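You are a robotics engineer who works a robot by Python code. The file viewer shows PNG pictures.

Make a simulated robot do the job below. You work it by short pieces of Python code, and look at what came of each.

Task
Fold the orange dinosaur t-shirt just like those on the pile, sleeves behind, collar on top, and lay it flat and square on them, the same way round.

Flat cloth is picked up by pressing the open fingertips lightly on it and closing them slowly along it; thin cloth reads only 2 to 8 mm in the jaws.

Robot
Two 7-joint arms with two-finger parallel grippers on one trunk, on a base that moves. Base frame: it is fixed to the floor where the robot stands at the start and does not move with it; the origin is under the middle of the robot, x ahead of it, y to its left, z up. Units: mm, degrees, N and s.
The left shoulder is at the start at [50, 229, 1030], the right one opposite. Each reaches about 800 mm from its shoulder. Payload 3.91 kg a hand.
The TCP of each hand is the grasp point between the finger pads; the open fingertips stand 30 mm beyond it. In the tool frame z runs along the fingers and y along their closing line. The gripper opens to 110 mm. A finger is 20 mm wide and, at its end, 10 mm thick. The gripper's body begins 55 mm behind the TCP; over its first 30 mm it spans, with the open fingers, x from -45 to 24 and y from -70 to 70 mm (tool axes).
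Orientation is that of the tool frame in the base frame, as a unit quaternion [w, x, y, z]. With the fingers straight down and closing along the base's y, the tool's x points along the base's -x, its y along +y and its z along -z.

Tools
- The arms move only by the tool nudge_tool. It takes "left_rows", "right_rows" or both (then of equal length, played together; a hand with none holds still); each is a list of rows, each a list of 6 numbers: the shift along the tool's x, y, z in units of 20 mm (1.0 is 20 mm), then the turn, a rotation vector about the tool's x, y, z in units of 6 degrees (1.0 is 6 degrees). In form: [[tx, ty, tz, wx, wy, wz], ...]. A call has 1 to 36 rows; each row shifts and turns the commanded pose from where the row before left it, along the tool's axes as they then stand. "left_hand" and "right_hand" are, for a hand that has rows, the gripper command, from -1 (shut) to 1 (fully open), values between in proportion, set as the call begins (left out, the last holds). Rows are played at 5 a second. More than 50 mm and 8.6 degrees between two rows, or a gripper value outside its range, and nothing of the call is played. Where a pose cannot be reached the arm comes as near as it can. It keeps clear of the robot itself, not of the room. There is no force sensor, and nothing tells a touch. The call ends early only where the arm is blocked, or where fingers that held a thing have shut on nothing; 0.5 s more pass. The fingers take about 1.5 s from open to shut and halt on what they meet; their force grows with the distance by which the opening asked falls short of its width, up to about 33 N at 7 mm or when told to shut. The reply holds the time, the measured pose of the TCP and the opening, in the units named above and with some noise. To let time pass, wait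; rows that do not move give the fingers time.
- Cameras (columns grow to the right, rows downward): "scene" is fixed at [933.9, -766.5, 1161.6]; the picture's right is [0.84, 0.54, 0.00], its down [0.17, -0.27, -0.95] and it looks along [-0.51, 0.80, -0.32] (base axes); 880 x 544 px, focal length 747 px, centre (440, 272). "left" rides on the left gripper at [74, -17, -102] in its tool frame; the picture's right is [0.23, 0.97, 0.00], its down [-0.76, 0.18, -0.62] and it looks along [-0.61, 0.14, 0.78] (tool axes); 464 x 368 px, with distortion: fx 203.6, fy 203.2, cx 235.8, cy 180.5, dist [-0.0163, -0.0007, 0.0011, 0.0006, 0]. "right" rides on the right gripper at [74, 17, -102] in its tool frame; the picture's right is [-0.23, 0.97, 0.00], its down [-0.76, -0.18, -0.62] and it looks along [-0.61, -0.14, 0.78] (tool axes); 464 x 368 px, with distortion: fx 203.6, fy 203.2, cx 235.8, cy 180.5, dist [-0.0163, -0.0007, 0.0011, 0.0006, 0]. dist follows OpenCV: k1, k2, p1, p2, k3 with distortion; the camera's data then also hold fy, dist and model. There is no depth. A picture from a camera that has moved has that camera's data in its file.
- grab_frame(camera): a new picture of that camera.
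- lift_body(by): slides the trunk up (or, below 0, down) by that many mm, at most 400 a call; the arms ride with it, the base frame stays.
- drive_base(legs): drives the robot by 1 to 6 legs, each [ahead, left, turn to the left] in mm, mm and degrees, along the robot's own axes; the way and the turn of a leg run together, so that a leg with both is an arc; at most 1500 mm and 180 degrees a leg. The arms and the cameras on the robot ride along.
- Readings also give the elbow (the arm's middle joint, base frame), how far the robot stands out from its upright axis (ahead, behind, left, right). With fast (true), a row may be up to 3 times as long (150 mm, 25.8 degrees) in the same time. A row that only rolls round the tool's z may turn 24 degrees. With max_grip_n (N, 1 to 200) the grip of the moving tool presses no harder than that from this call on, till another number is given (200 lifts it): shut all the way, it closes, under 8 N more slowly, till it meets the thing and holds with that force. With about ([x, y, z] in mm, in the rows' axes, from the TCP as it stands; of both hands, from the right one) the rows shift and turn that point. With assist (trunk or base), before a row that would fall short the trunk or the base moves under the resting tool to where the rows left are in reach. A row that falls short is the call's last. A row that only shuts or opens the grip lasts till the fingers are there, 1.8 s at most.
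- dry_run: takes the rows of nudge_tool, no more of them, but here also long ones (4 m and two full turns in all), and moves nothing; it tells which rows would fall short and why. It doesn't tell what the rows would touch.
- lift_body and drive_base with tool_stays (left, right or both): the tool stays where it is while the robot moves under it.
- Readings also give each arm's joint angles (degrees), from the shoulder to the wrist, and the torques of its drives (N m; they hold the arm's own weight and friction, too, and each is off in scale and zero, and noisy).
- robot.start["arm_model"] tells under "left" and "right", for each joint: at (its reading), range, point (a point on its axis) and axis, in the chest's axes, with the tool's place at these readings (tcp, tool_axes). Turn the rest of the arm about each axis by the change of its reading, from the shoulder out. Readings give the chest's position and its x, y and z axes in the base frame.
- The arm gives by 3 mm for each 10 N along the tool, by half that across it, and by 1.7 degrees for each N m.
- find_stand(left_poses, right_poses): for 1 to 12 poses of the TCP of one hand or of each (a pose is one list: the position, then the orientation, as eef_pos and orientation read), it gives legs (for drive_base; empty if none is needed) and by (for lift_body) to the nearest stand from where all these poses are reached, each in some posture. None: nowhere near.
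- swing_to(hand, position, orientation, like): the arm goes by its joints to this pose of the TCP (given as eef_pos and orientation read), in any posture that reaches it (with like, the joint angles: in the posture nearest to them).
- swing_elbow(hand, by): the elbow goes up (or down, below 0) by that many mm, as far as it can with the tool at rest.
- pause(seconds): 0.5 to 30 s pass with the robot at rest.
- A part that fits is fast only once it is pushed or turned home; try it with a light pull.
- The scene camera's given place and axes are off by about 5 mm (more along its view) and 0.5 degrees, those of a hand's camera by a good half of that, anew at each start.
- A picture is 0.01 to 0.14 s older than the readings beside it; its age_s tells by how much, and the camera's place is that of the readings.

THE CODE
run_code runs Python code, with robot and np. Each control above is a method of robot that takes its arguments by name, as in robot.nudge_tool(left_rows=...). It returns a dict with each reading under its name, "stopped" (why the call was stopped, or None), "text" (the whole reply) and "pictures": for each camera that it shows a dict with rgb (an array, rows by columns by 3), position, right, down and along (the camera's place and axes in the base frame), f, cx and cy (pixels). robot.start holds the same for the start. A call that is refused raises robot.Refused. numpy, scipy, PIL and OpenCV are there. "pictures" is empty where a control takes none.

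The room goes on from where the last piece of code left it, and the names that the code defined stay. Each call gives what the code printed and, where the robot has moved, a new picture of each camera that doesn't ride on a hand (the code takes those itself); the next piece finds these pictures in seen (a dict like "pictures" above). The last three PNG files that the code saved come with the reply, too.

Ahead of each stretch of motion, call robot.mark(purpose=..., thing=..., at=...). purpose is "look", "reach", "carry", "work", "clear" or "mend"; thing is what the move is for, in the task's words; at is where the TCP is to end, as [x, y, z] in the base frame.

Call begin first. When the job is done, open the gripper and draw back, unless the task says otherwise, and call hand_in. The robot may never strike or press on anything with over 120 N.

Request:
begin()

```text
The code runs in /workdir/runs/start0.
time_s: 0.0
left_eef_pos: [413.1, 51.7, 1048.8]
left_orientation: [0.001, 0.004, 1.0, -0.001]
left_grip_width: 110.0
left_joint angles: [122.9, 21.8, -93.9, 91.6, 120.7, -97.3, 70.3]
left_joint torques: [13.07, 0.47, 5.6, -2.81, -0.05, -0.01, -0.03]
left_elbow: [298.9, 326.1, 1190.1]
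right_eef_pos: [370.6, -306.6, 1092.3]
right_orientation: [-0.003, 0.001, 1.0, 0.001]
right_grip_width: 110.0
right_joint angles: [-13.5, 130.9, 36.9, 101.7, -46.8, 97.2, -147.0]
right_joint torques: [7.06, 5.55, 4.52, -4.53, -0.07, 0.04, 0.15]
right_elbow: [115.0, -455.0, 1233.0]
trunk travel left (down, up): [-250.0, 253.0]
robot x, y, heading: [-0.1, 0.8, -0.1]
stands out: [460.0, 300.0, 390.0, 530.0]
chest position: [0.1, -0.1, 1030.4]
chest axes: [[1.0, 0.0, 0.0], [0.0, 1.0, 0.0], [0.0, 0.0, 1.0]]
at 0 s; pictures: scene
```

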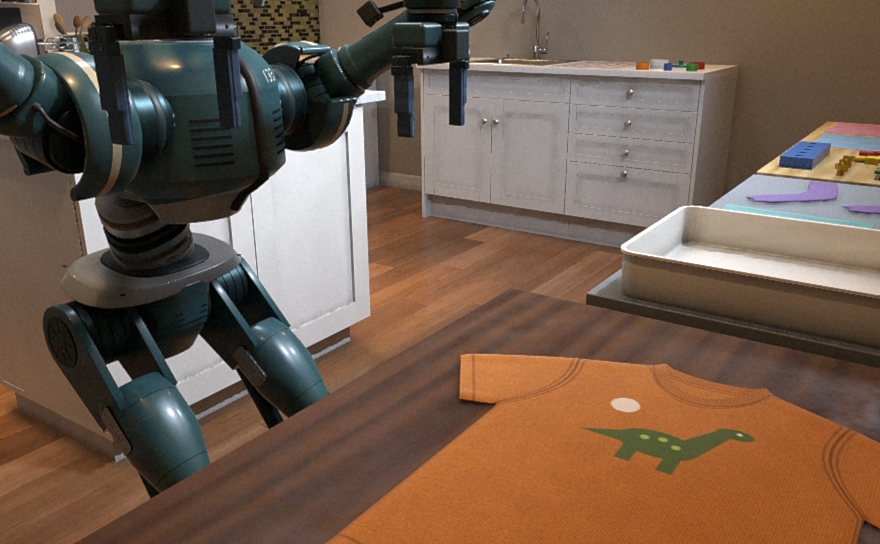

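```python
import numpy as np, cv2
from PIL import Image
print(robot.start.keys())
print(robot.start['arm_model'])
def save(p,name,scale=2):
    im=Image.fromarray(np.array(p['rgb']).astype(np.uint8))
    if scale!=1: im=im.resize((int(im.width*scale),int(im.height*scale)),Image.LANCZOS)
    im.save(name)
P={}
for c in ['left','right','scene']:
    r=robot.grab_frame(camera=c)
    P[c]=r['pictures'][c]
    print({k:v for k,v in P[c].items() if k!='rgb'})
    save(P[c],c+'0.png',2)
print(r['text'])
```

```text
dict_keys(['stopped', 'text', 'time_s', 'left_eef_pos', 'left_orientation', 'left_grip_width', 'left_joint angles', 'left_joint torques', 'left_elbow', 'right_eef_pos', 'right_orientation', 'right_grip_width', 'right_joint angles', 'right_joint torques', 'right_elbow', 'trunk travel left (down, up)', 'robot x, y, heading', 'stands out', 'chest position', 'chest axes', 'pictures', 'arm_model'])
{'left': {'at': [122.91, 21.84, -93.93, 91.6, 120.72, -97.35, 70.28], 'range': [[-66.0, 170.0], [-23.0, 147.0], [-147.0, 147.0], [2.0, 144.0], [-164.0, 164.0], [-115.0, 115.0], [-172.0, 172.0]], 'point': [[50.0, 164.6, 0.0], [50.0, 229.0, 0.0], [122.5, 263.6, 46.9], [298.5, 325.8, 159.2], [345.7, 242.8, 181.9], [412.4, 51.9, 208.4], [412.5, 51.8, 153.4]], 'axis': [[0.0, -1.0, 0.0], [-0.5434, 0.0, 0.8395], [-0.7793, -0.3719, -0.5044], [0.5207, 0.0636, -0.8514], [-0.3269, 0.9361, -0.13], [-0.944, -0.3299, -0.002], [-0.0026, 0.0014, 1.0]], 'slides': [False, False, False, False, False, False, False], 'tcp': [412.9, 51.6, 18.4], 'tool_axes': [[-1.0, 0.008, -0.0026], [0.008, 1.0, -0.0014], [0.0026, -0.0014, -1.0]]}, 'right': {'at': [-13.52, 130.89, 36.95, 101.74, -46.85, 97.16, -146.97], 'range': [[-66.0, 170.0], [-23.0, 147.0], [-147.0, 147.0], [2.0, 144.0], [-164.0, 164.0], [-115.0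, 115.0], [-172.0, 172.0]], 'point': [[50.0, -164.6, 0.0], [50.0, -229.0, 0.0], [64.2, -299.3, 59.2], [115.1, -455.5, 202.4], [201.7, -417.0, 227.4], [371.8, -307.0, 251.9], [371.4, -306.9, 196.9]], 'axis': [[0.0, -1.0, 0.0], [-0.9723, 0.0, 0.2338], [0.1531, -0.756, 0.6364], [-0.4431, 0.5231, 0.728], [0.8337, 0.539, 0.1201], [-0.5435, 0.8394, 0.0055], [-0.0068, 0.0022, -1.0]], 'slides': [False, False, False, False, False, False, False], 'tcp': [370.5, -306.6, 61.9], 'tool_axes': [[-1.0, 0.0018, 0.0068], [0.0019, 1.0, 0.0022], [-0.0068, 0.0022, -1.0]]}}
{'position': array([ 339.8,   35.4, 1150.9]), 'right': array([-0.2194,  0.9756, -0.0034]), 'down': array([0.7621, 0.1735, 0.6238]), 'along': array([ 0.6092,  0.1342, -0.7816]), 'f': 203.6, 'cx': 235.8, 'cy': 180.5, 'fy': 203.2, 'dist': array([-0.0163, -0.0007,  0.0011,  0.0006,  0.    ]), 'model': 'radial', 'age_s': 0.017}
{'position': array([ 297.1, -289.8, 1195.2]), 'right': array([ 0.2289,  0.9734, -0.0014]), 'down': array([ 0.7661, -0.1792,  0.6172]), 'along': array([ 0.6006, -0.1424, -0.7868]), 'f': 203.6, 'cx': 235.8, 'cy': 180.5, 'fy': 203.2, 'dist': array([-0.0163, -0.0007,  0.0011,  0.0006,  0.    ]), 'model': 'radial', 'age_s': 0.021}
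{'position': array([ 933.9, -766.5, 1161.6]), 'right': array([0.844 , 0.5363, 0.    ]), 'down': array([ 0.1715, -0.2699, -0.9475]), 'along': array([-0.5081,  0.7997, -0.3198]), 'f': 747.3, 'cx': 440.0, 'cy': 272.0, 'age_s': 0.018}
taken
at 0 s; pictures: left0.png, right0.png, scene0.png
```

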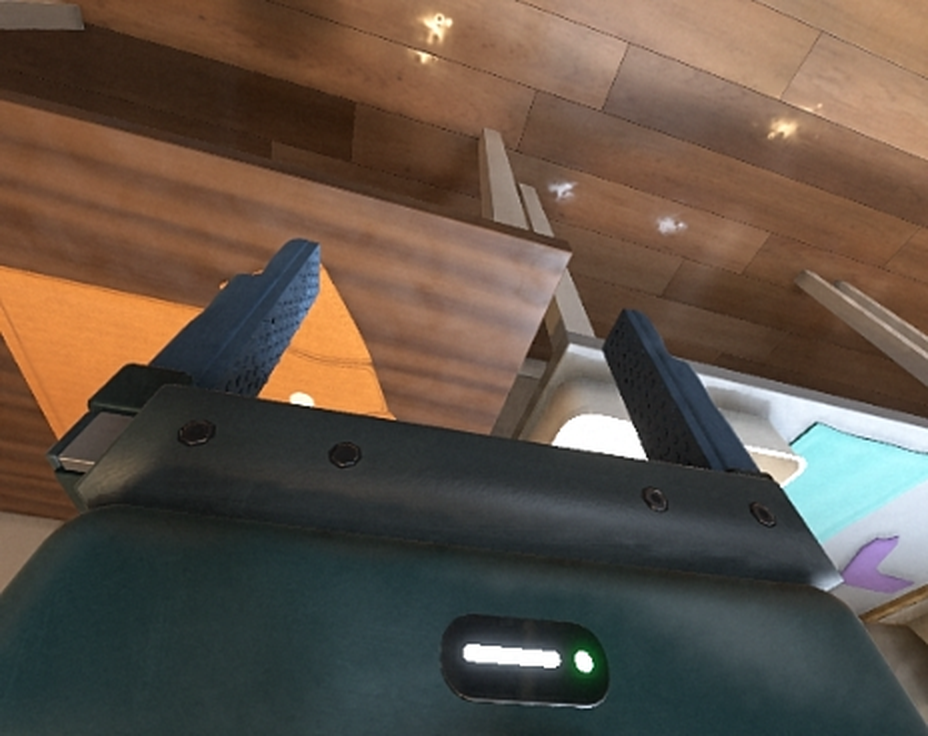

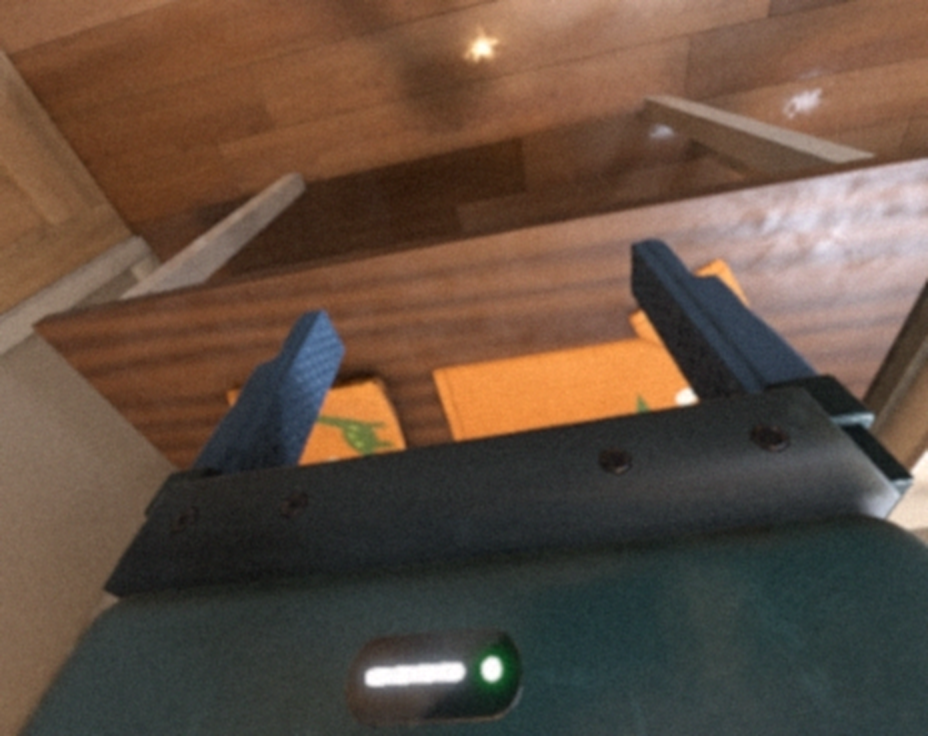

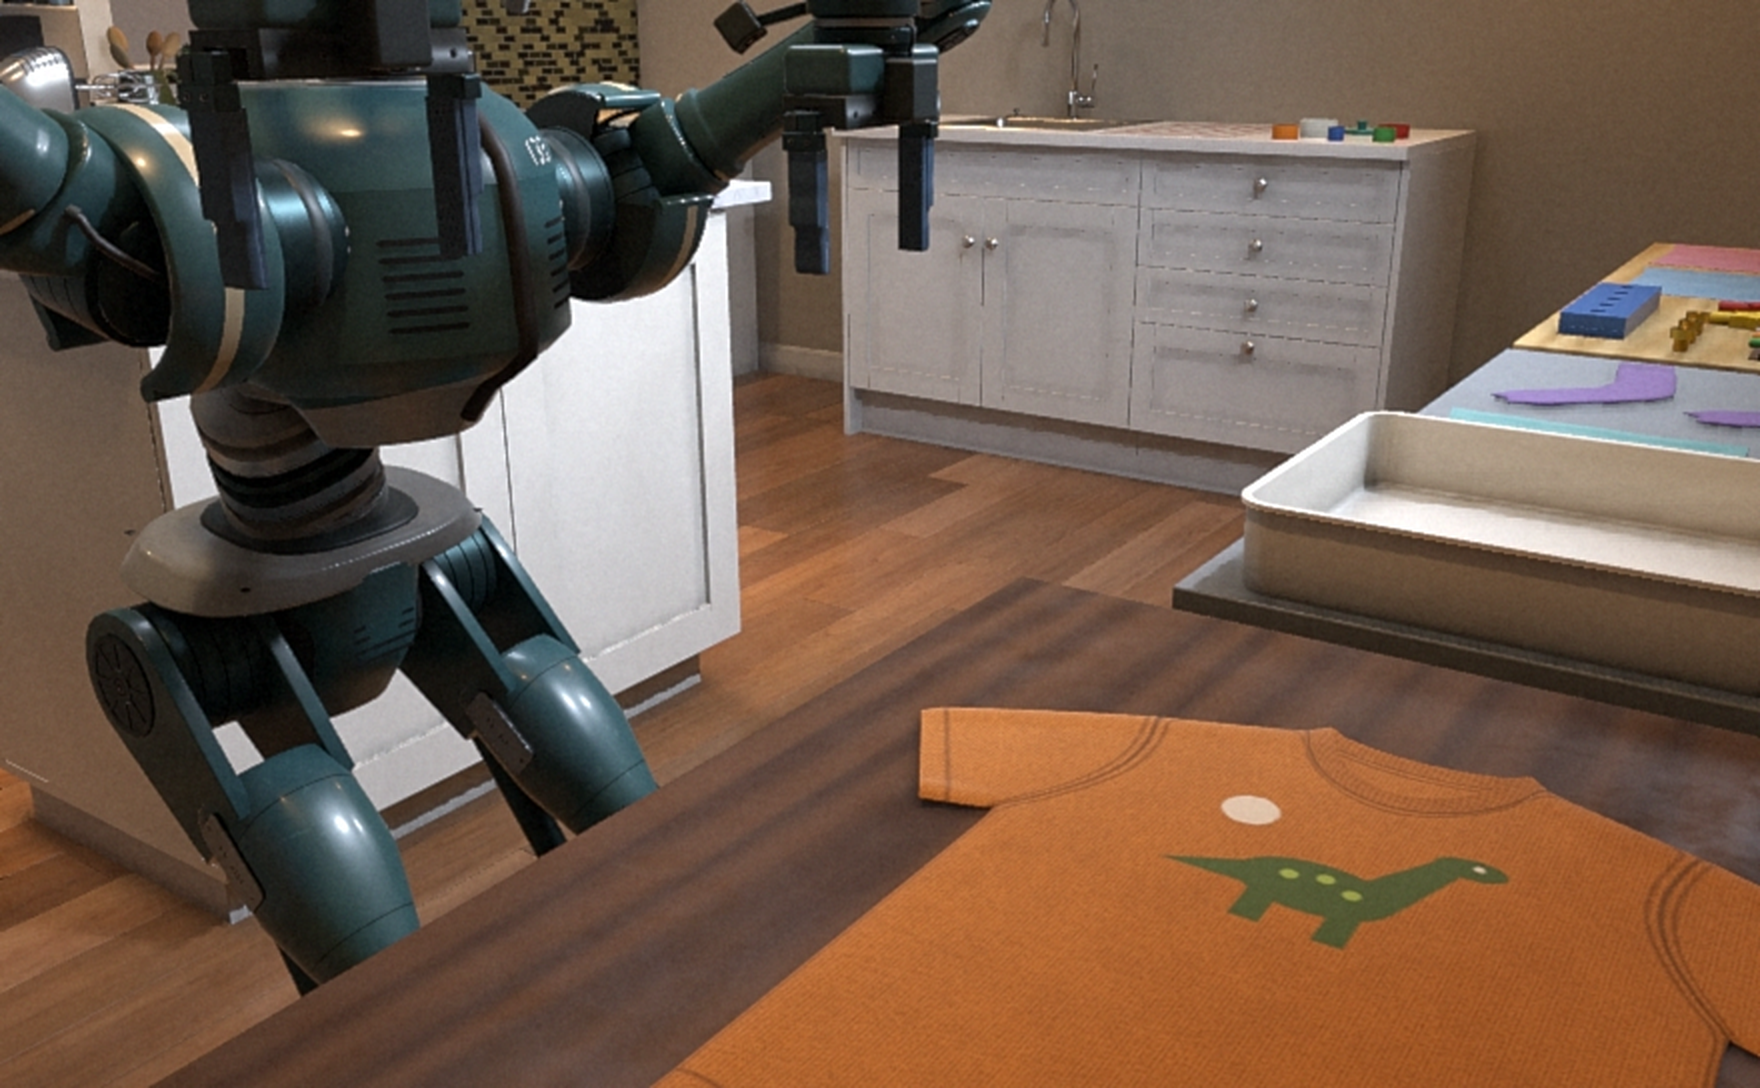

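```python
def Kd(p):
    K=np.array([[p['f'],0,p['cx']],[0,p.get('fy',p['f']),p['cy']],[0,0,1.]])
    d=np.array(p.get('dist',np.zeros(5)),float)
    return K,d
def Rc(p): return np.array([p['right'],p['down'],p['along']],float)
def ray(p,u,v):
    K,d=Kd(p)
    x=cv2.undistortPoints(np.array([[[u,v]]],float),K,d)[0,0]
    r=Rc(p).T@np.array([x[0],x[1],1.]); return r/np.linalg.norm(r)
def onz(p,u,v,z):
    r=ray(p,u,v); o=np.array(p['position'],float)
    return o+r*(z-o[2])/r[2]
def proj(p,X):
    X=np.asarray(X,float).reshape(-1,3); K,d=Kd(p)
    c=(X-np.array(p['position']))@Rc(p).T
    z=np.maximum(c[:,2],1e-3); x=c[:,0]/z; y=c[:,1]/z; r2=x*x+y*y
    k=1+d[0]*r2+d[1]*r2*r2
    xd=x*k+2*d[2]*x*y+d[3]*(r2+2*x*x); yd=y*k+d[2]*(r2+2*y*y)+2*d[3]*x*y
    uv=np.stack([K[0,0]*xd+K[0,2],K[1,1]*yd+K[1,2]],1)
    uv[(c[:,2]<=1)|(r2>4.5)]=-1e4
    return uv
def tri(obs):
    A=np.zeros((3,3));b=np.zeros(3);L=[]
    for p,u,v in obs:
        r=ray(p,u,v);o=np.array(p['position'],float);M=np.eye(3)-np.outer(r,r);A+=M;b+=M@o;L.append((M,o))
    X=np.linalg.solve(A,b)
    return X,[round(float(np.linalg.norm(M@(X-o))),1) for M,o in L]
print('corner',tri([(P['scene'],513,289),(P['left'],570/2,252/2)]))
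print('sun',tri([(P['scene'],625.5,405),(P['left'],301/2,402/2),(P['right'],686/2,397/2)]))
print('sleeve',tri([(P['scene'],460.5,354.5),(P['right'],722/2,260/2)]))
print('sleeve2',tri([(P['scene'],460,399),(P['right'],631/2,318/2)]))
print('tail',tri([(P['scene'],582,427.5),(P['right'],641/2,394/2)]))
from PIL import ImageDraw
def ortho(p,z,name=None,xr=(250,1050),yr=(-900,300),s=1.0,grid=50,marks=()):
    # picture: up = +x, left = +y
    xs=np.arange(xr[1],xr[0],-1/s); ys=np.arange(yr[1],yr[0],-1/s)
    Y,X=np.meshgrid(ys,xs)
    uv=proj(p,np.stack([X.ravel(),Y.ravel(),np.full(X.size,z)],1)).astype(np.float32)
    im=cv2.remap(np.array(p['rgb']).astype(np.uint8),uv[:,0].reshape(X.shape),uv[:,1].reshape(X.shape),cv2.INTER_CUBIC)
    if name is None: return im
    I=Image.fromarray(im);D=ImageDraw.Draw(I,'RGBA')
    if grid:
        for x in range(int(np.ceil(xr[0]/grid)*grid),int(xr[1])+1,grid):
            v=(xr[1]-x)*s;D.line([(0,v),(I.width,v)],fill=(255,255,255,60));D.text((2,v+1),str(x),fill=(255,255,0,255))
        for y in range(int(np.ceil(yr[0]/grid)*grid),int(yr[1])+1,grid):
            u=(yr[1]-y)*s;D.line([(u,0),(u,I.height)],fill=(255,255,255,60));D.text((u+2,2),str(y),fill=(0,255,255,255))
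    for m in marks:
        u=(yr[1]-m[1])*s;v=(xr[1]-m[0])*s;D.ellipse([u-3,v-3,u+3,v+3],outline=(0,0,255,255))
    I.save(name);return im
```

```text
corner (array([473.20507281, 158.49948843, 788.66405808]), [0.5, 0.5])
sun (array([730.70219914, -94.33569363, 791.30239336]), [0.7, 0.4, 1.1])
sleeve (array([528.44778333, -78.06187341, 793.05505696]), [4.0, 4.0])
sleeve2 (array([ 582.46874974, -170.07095257,  791.41753169]), [3.2, 3.2])
tail (array([ 710.12955547, -155.38889473,  790.6295132 ]), [2.6, 2.6])
at 0 s; pictures: none, as the robot has not moved
```

```python
ortho(P['scene'],790,'o_scene.png',xr=(400,1150),yr=(-600,300),s=1.2)
ortho(P['right'],790,'o_right.png',xr=(350,1050),yr=(-1200,300),s=1)
ortho(P['left'],790,'o_left.png',xr=(350,1150),yr=(-900,300),s=1)
```

```text
at 0 s; pictures: o_scene.png, o_right.png, o_left.png
```

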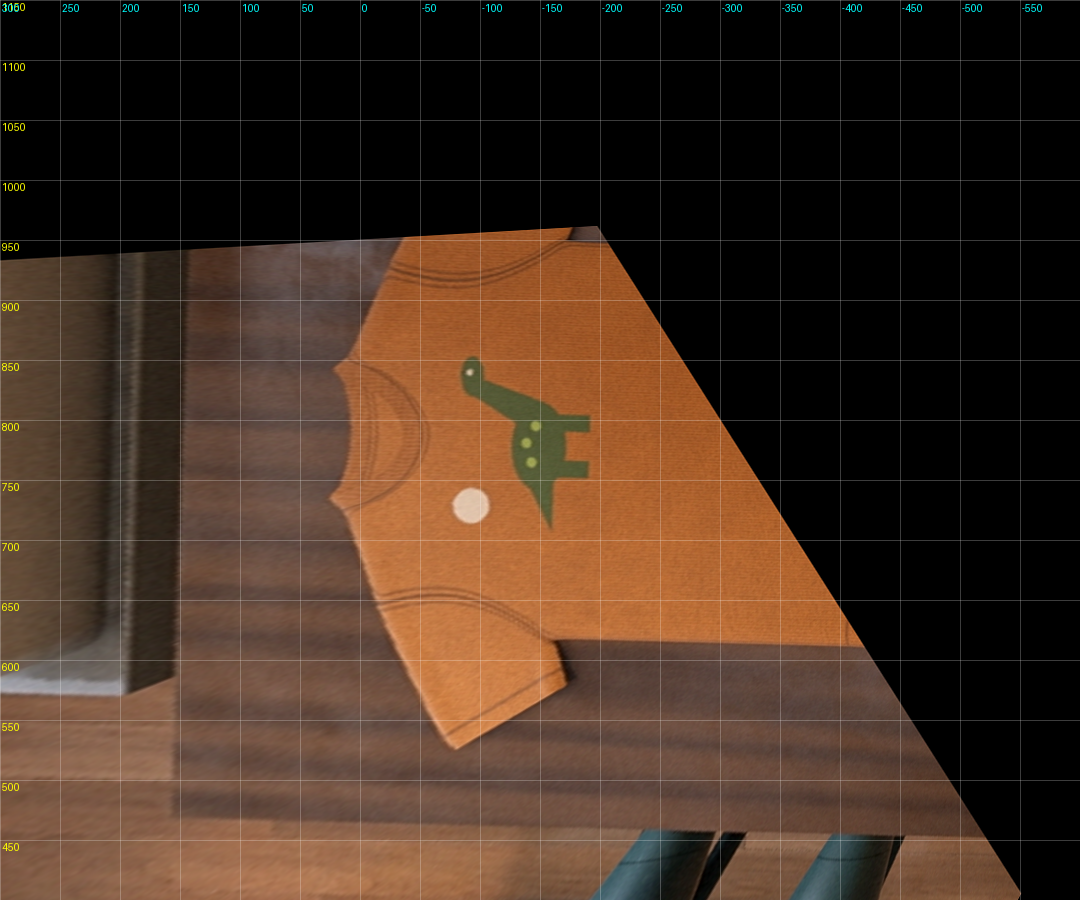

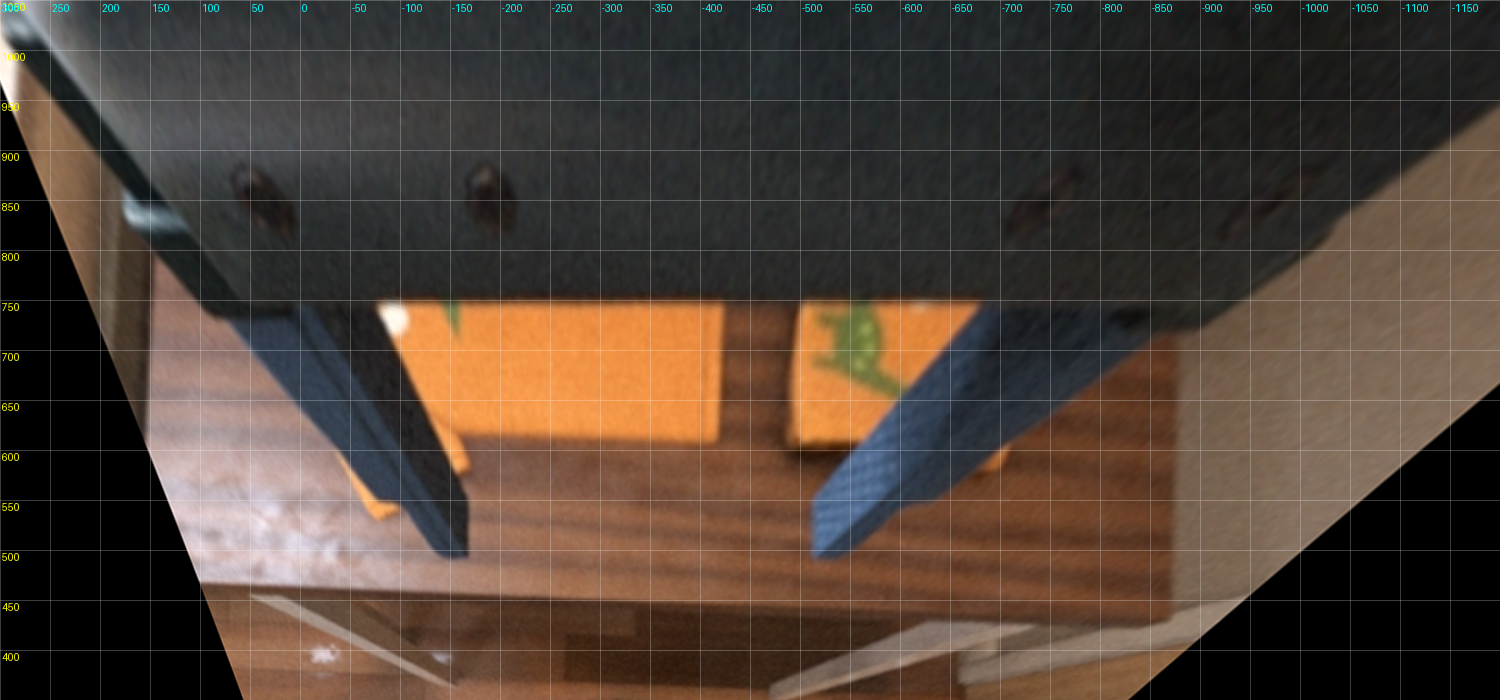

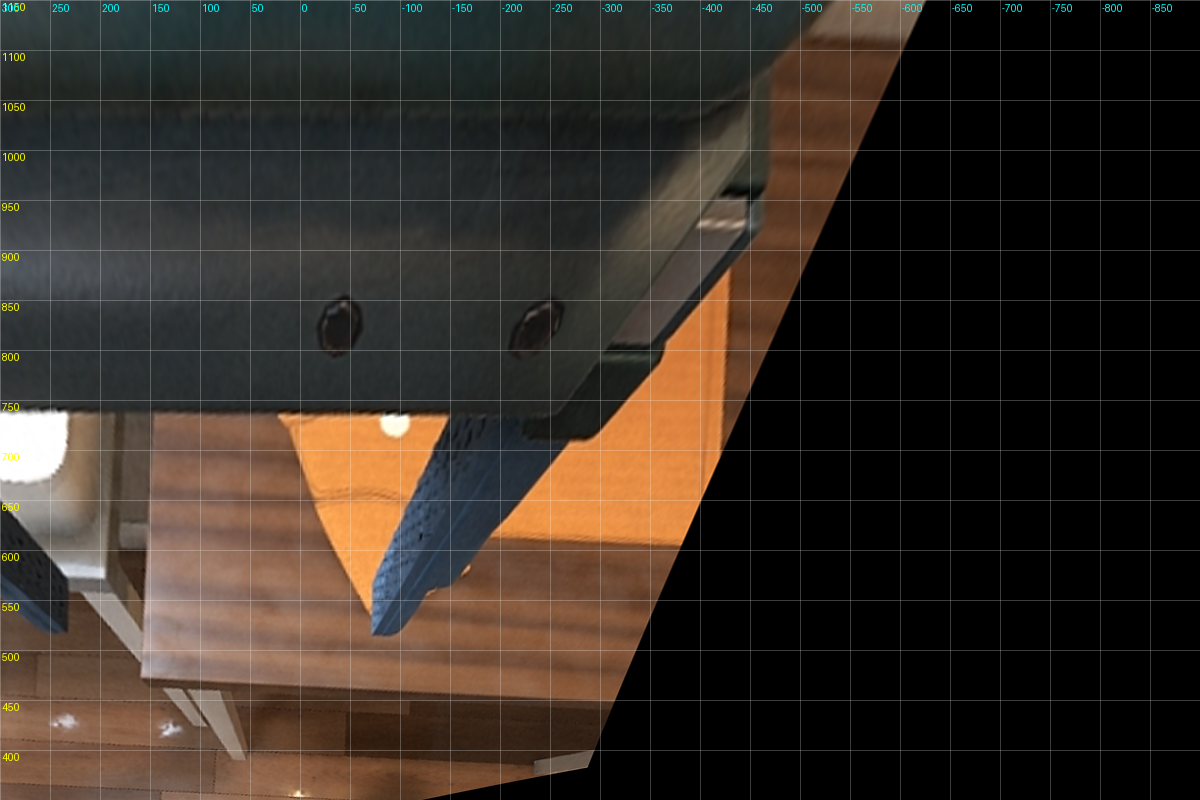

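```python
def ony(p,u,v,y):
    r=ray(p,u,v); o=np.array(p['position'],float)
    return o+r*(y-o[1])/r[1]
S=P['scene']
for nm,u,v,y in [('rknee',208,462,-90),('lknee',328,392,130),('pelvis',240,258,60),('chest',285,160,60),('chestlow',240,212,0)]:
    print(nm,ony(S,u,v,y).round())
from scipy.spatial.transform import Rotation as Rot
from scipy.optimize import least_squares
AM=robot.start['arm_model']
def fk(hand,q,allpts=False):
    m=AM[hand]; R=np.eye(3); t=np.zeros(3); pts=[]
    for i in range(7):
        a=np.array(m['axis'][i]);a=a/np.linalg.norm(a);p=np.array(m['point'][i])
        pts.append(R@p+t)
        Ri=Rot.from_rotvec(a*np.radians(q[i]-m['at'][i])).as_matrix()
        t=R@(p-Ri@p)+t; R=R@Ri
    T=np.array(m['tool_axes']).T
    out=(R@np.array(m['tcp'])+t, R@T)
    return out+(np.array(pts),) if allpts else out
for h in ['left','right']:
    p,R,pts=fk(h,AM[h]['at'],True)
    print(np.linalg.norm(pts[3]-pts[1]),np.linalg.norm(pts[5]-pts[3]),np.linalg.norm(p-pts[5]))
    print(fk(h,[0,0,0,2,0,0,0],True))
Image.fromarray(np.array(S['rgb']).astype(np.uint8)[330:480,440:820]).resize((1520,600),Image.LANCZOS).save('z.png')
```

```text
rknee [ 63. -90. 490.]
lknee [129. 130. 536.]
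pelvis [ 12.  60. 784.]
chest [130.  60. 960.]
chestlow [ 88.   0. 886.]
310.59158069722366 300.690970931952 190.0008947347354
(array([  67.04469694,  228.90048591, -800.3698457 ]), array([[-9.99425365e-01,  4.82073670e-05,  3.49342801e-02],
       [ 4.47078837e-05,  1.00003296e+00, -1.84347335e-04],
       [-3.49241794e-02, -2.03592707e-04, -9.99393957e-01]]), array([[  50.        ,  164.6       ,    0.        ],
       [  50.        ,  229.        ,    0.        ],
       [  49.98348715,  228.99405147,  -93.02160874],
       [  69.94279748,  228.97605579, -309.9496051 ],
       [  53.2578021 ,  228.99048615, -406.664344  ],
       [  60.35060509,  228.99430207, -610.48691913],
       [  62.27950838,  228.93598249, -665.45323546]]))
310.65418072190823 300.66158717069266 190.0048683586818
(array([  67.14053315, -228.9327947 , -800.40990764]), array([[-9.99417549e-01, -4.64435795e-05,  3.48389542e-02],
       [-1.30068878e-04,  1.00000422e+00,  2.84849309e-05],
       [-3.48428873e-02,  3.98101553e-05, -9.99418494e-01]]), array([[  50.        , -164.6       ,    0.        ],
       [  50.        , -229.        ,    0.        ],
       [  49.96457628, -229.00371765,  -92.99660602],
       [  69.98095038, -228.97680474, -310.0100481 ],
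       [  53.34305079, -228.93982174, -406.60191592],
       [  60.46993103, -228.94474066, -610.52216395],
       [  62.41929553, -228.93967515, -665.48915361]]))
at 0 s; pictures: z.png
```

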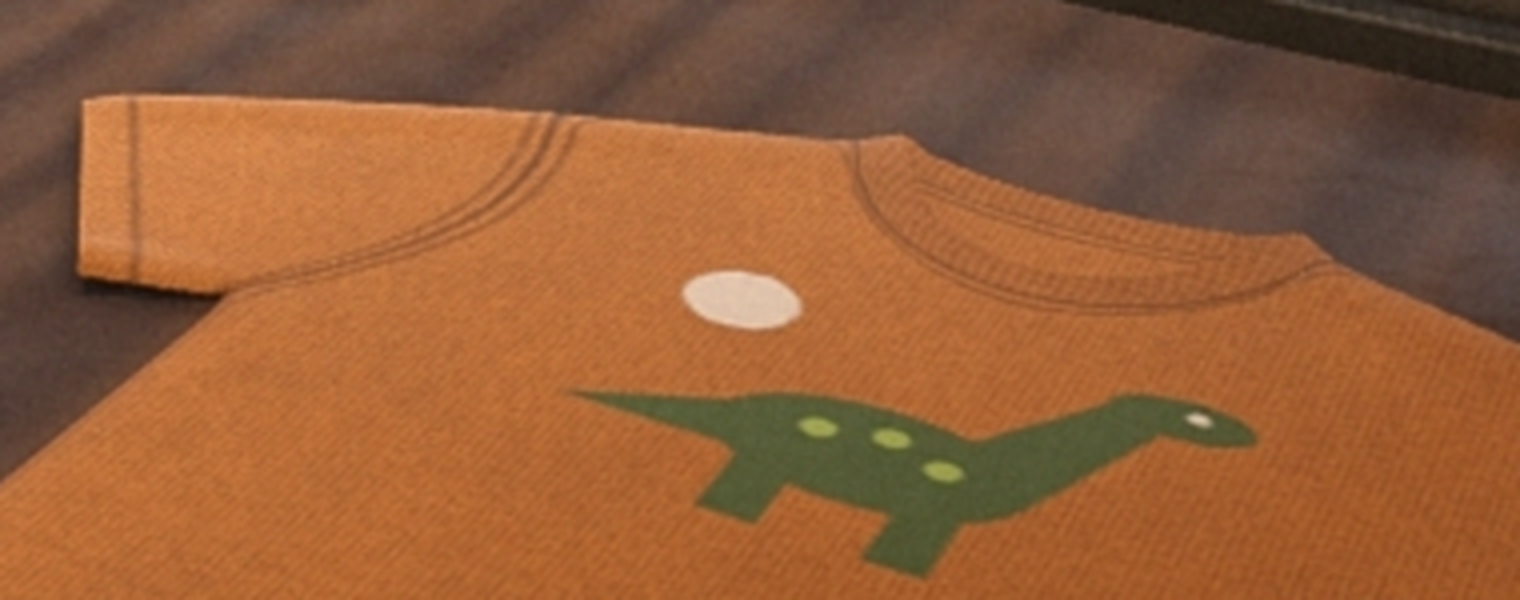

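```python
Rr=P['right'];Ll=P['left']
for nm,u,v in [('door1',0,50),('door2',130,235),('frame',145,245),('rleg',295,180),('lleg',650,100)]:
    print(nm,onz(Rr,u/2,v/2,0).round())
print(onz(Ll,490/2,130/2,0).round(),onz(Ll,82/2,15/2,0).round())
for nm,u,v in [('corner',35,325),('edge',500,235),('edge',928,158),('end',170,470)]:
    print(nm,onz(Rr,u/2,v/2,789).round())
for nm,u,v in [('collarA',667,364),('collarB',767,389),('tip',461,354),('cuff',460,399),('pit',497,403),('pit2',866,519),('side',330,541),('sh',581,359),('sh2',850,430),('tcorner',513,289),('tedge',82,541)]:
    print(nm,onz(S,u,v,791).round())
```

```text
door1 [   27. -1388.     0.]
door2 [  496. -1406.     0.]
frame [  535. -1383.     0.]
rleg [ 473. -838.    0.]
lleg [502. 117.   0.]
[504. 115.   0.] [ 473. -819.    0.]
corner [ 432. -866.  789.]
edge [ 454. -298.  789.]
edge [469. 103. 789.]
end [ 715. -894.  789.]
collarA [738.  23. 791.]
collarB [845.  19. 791.]
tip [527. -80. 791.]
cuff [ 582. -174.  791.]
pit [ 618. -161.  791.]
pit2 [ 951. -172.  791.]
side [ 614. -417.  791.]
sh [651. -17. 791.]
sh2 [928. -28. 791.]
tcorner [476. 152. 791.]
tedge [ 457. -517.  791.]
at 0 s; pictures: none, as the robot has not moved
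```

```python
def show(r):
    print('t',r['time_s'],'stopped',r['stopped'])
    for h in ['left','right']:
        print(h,np.round(r[h+'_eef_pos'],1),np.round(r[h+'_orientation'],3),'w',r[h+'_grip_width'],'q',np.round(r[h+'_joint angles']),'elb',np.round(r[h+'_elbow']))
    print('base',r['robot x, y, heading'],'chest',r['chest position'],'out',r['stands out'])
def grab(tag,cams=('left','right','scene'),sc=2):
    out={}
    for c in cams:
        r=robot.grab_frame(camera=c); out[c]=r['pictures'][c]; save(out[c],f'{c}_{tag}.png',sc)
    global LAST; LAST=r
    return out
robot.mark(purpose='reach',thing='orange dinosaur t-shirt',at=[633,-158,1049])
r=robot.drive_base(legs=[[220,-210,0]])
show(r)
P1=grab('1',('left','right'))
ortho(P1['right'],820,'o_right.png',xr=(450,1000),yr=(-900,-200),s=2)
```

```text
t 2.6 stopped None
left [ 632.1 -163.5 1048.9] [ 0.001  0.007  1.    -0.001] w 110.0 q [123.  22. -94.  92. 121. -97.  70.] elb [ 519.  111. 1190.]
right [ 587.5 -521.7 1092.3] [-0.004  0.004  1.     0.001] w 110.0 q [ -14.  131.   37.  102.  -47.   97. -147.] elb [ 332. -669. 1233.]
base [220.8, -213.6, -0.5] chest [219.0, -212.9, 1030.5] out [460.0, 300.0, 390.0, 530.0]
at 3 s; pictures: scene, left_1.png, right_1.png, o_right.png
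```

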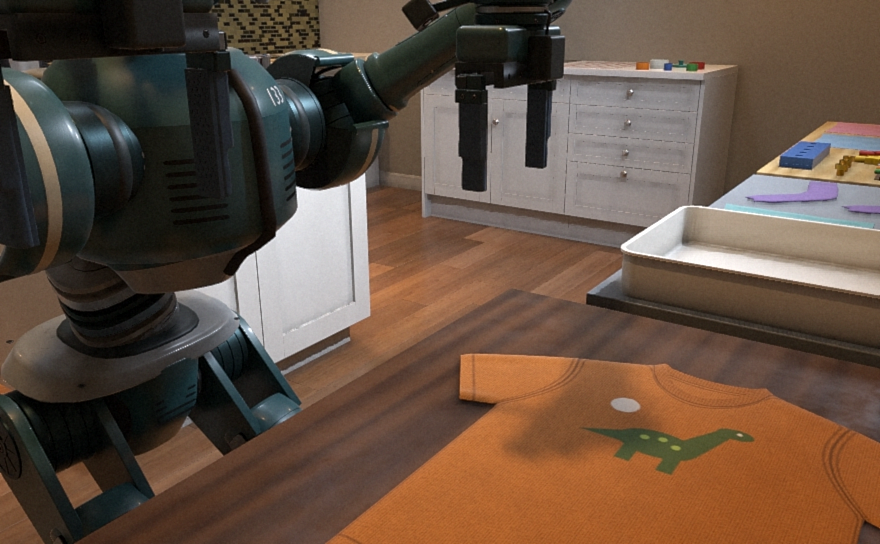

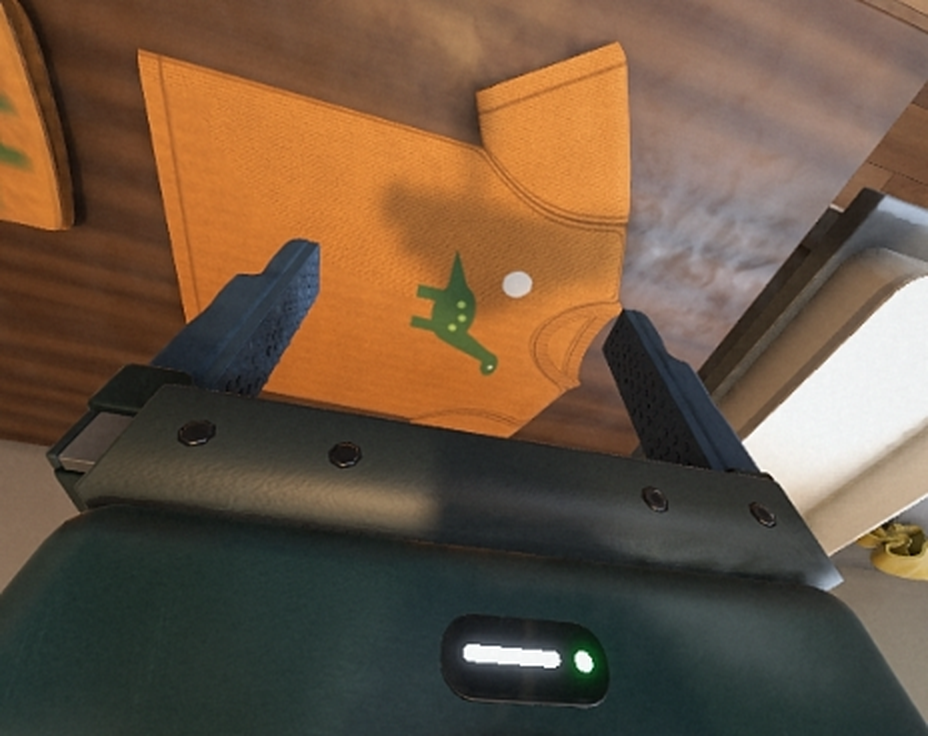

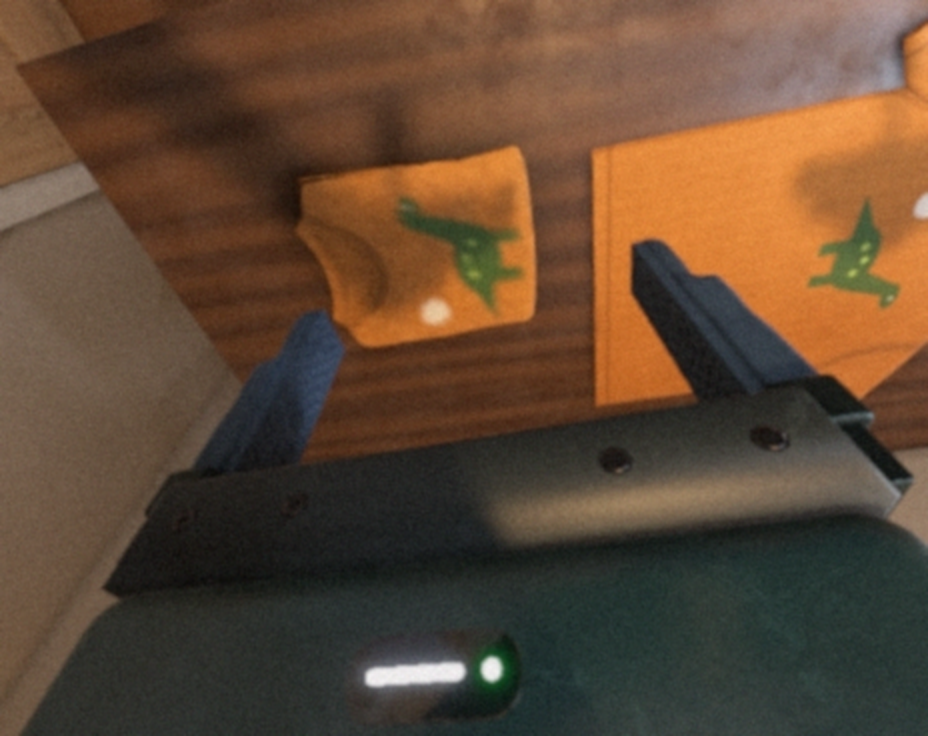

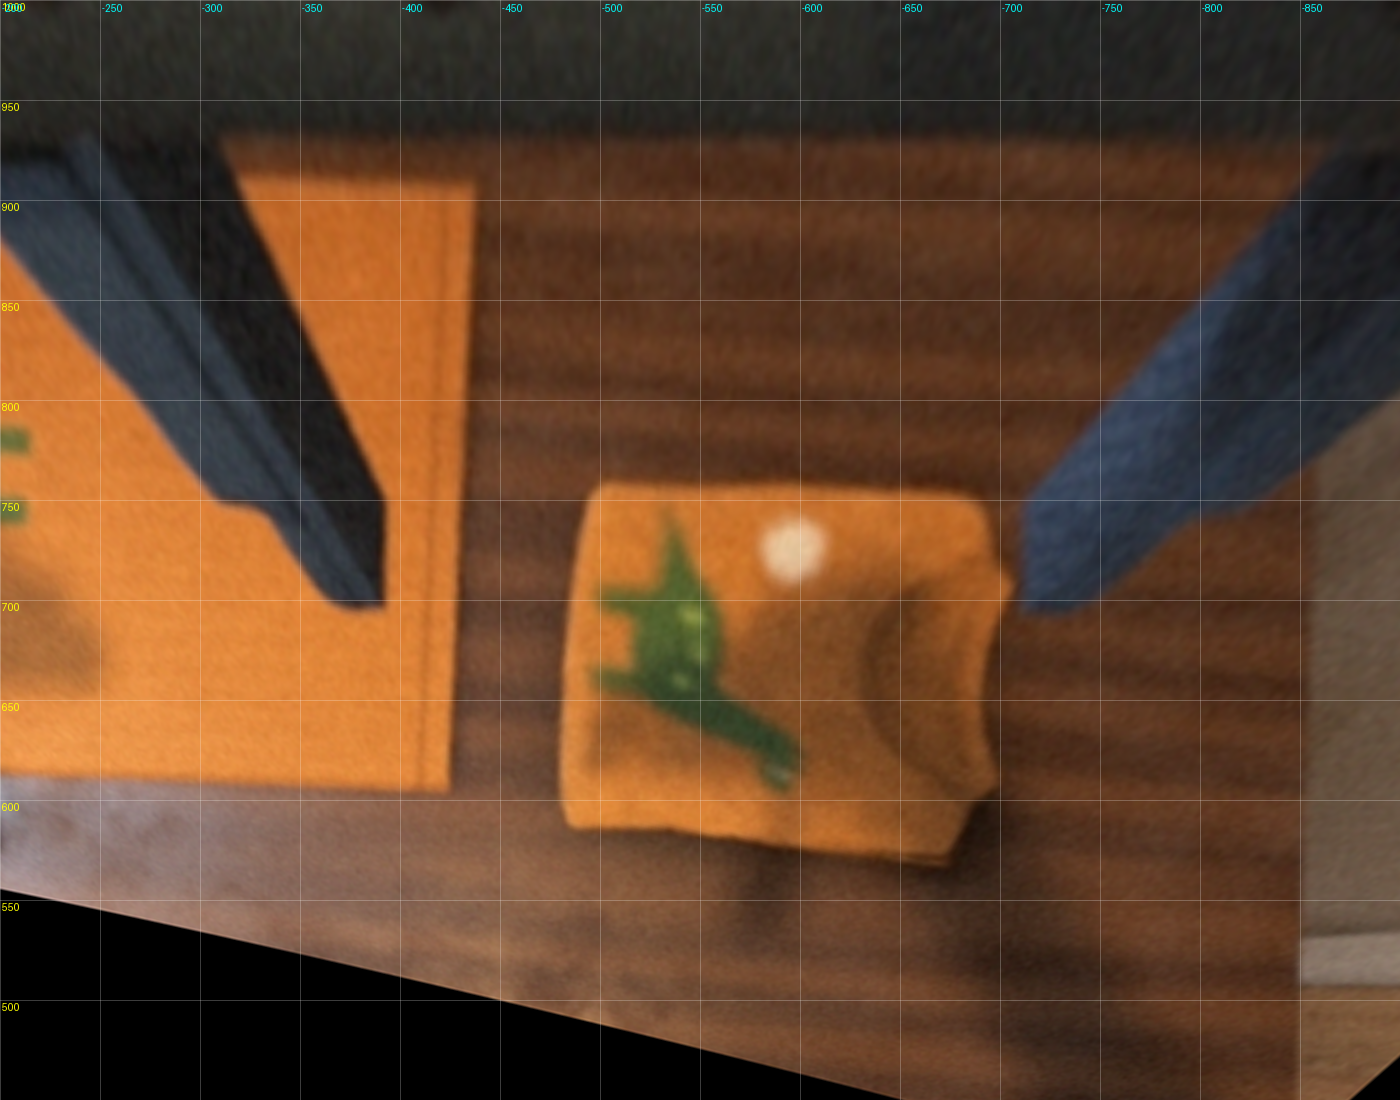

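```python
R1=P1['right'];L1=P1['left']
def green_centroid(p,box):
    a=np.array(p['rgb']).astype(float);u0,v0,u1,v1=box
    m=(a[...,1]>a[...,0]*0.85)&(a[...,1]>a[...,2]*1.3)
    m[:v0]=0;m[v1:]=0;m[:,:u0]=0;m[:,u1:]=0
    v,u=np.nonzero(m);return u.mean(),v.mean(),m.sum()
def zoom(p,box,name,k=6):
    u0,v0,u1,v1=box
    Image.fromarray(np.array(p['rgb']).astype(np.uint8)[v0:v1,u0:u1]).resize(((u1-u0)*k,(v1-v0)*k),Image.BICUBIC).save(name)
zoom(L1,(0,0,90,130),'z1.png',7)
# sweep height: compare two right-camera views
for z in [805,810,815,820,825,830,835,840]:
    a=ortho(P['right'],z,None,xr=(630,705),yr=(-590,-490),s=1).astype(float)
    b=ortho(R1,z,None,xr=(630,705),yr=(-590,-490),s=1).astype(float)
    fa=a[...,1]/(a[...,0]+1);fb=b[...,1]/(b[...,0]+1)
    m=(a[...,2]<a[...,0]*0.6)
    print(z,np.corrcoef(fa[m],fb[m])[0,1].round(3))
ortho(L1,791,'o_left.png',xr=(480,1000),yr=(-560,120),s=2)
ortho(R1,791,'o_right.png',xr=(480,1000),yr=(-560,120),s=2)
```

```text
805 0.656
810 0.818
815 0.929
820 0.949
825 0.87
830 0.725
835 0.558
840 0.403
at 3 s; pictures: z1.png, o_left.png, o_right.png
```

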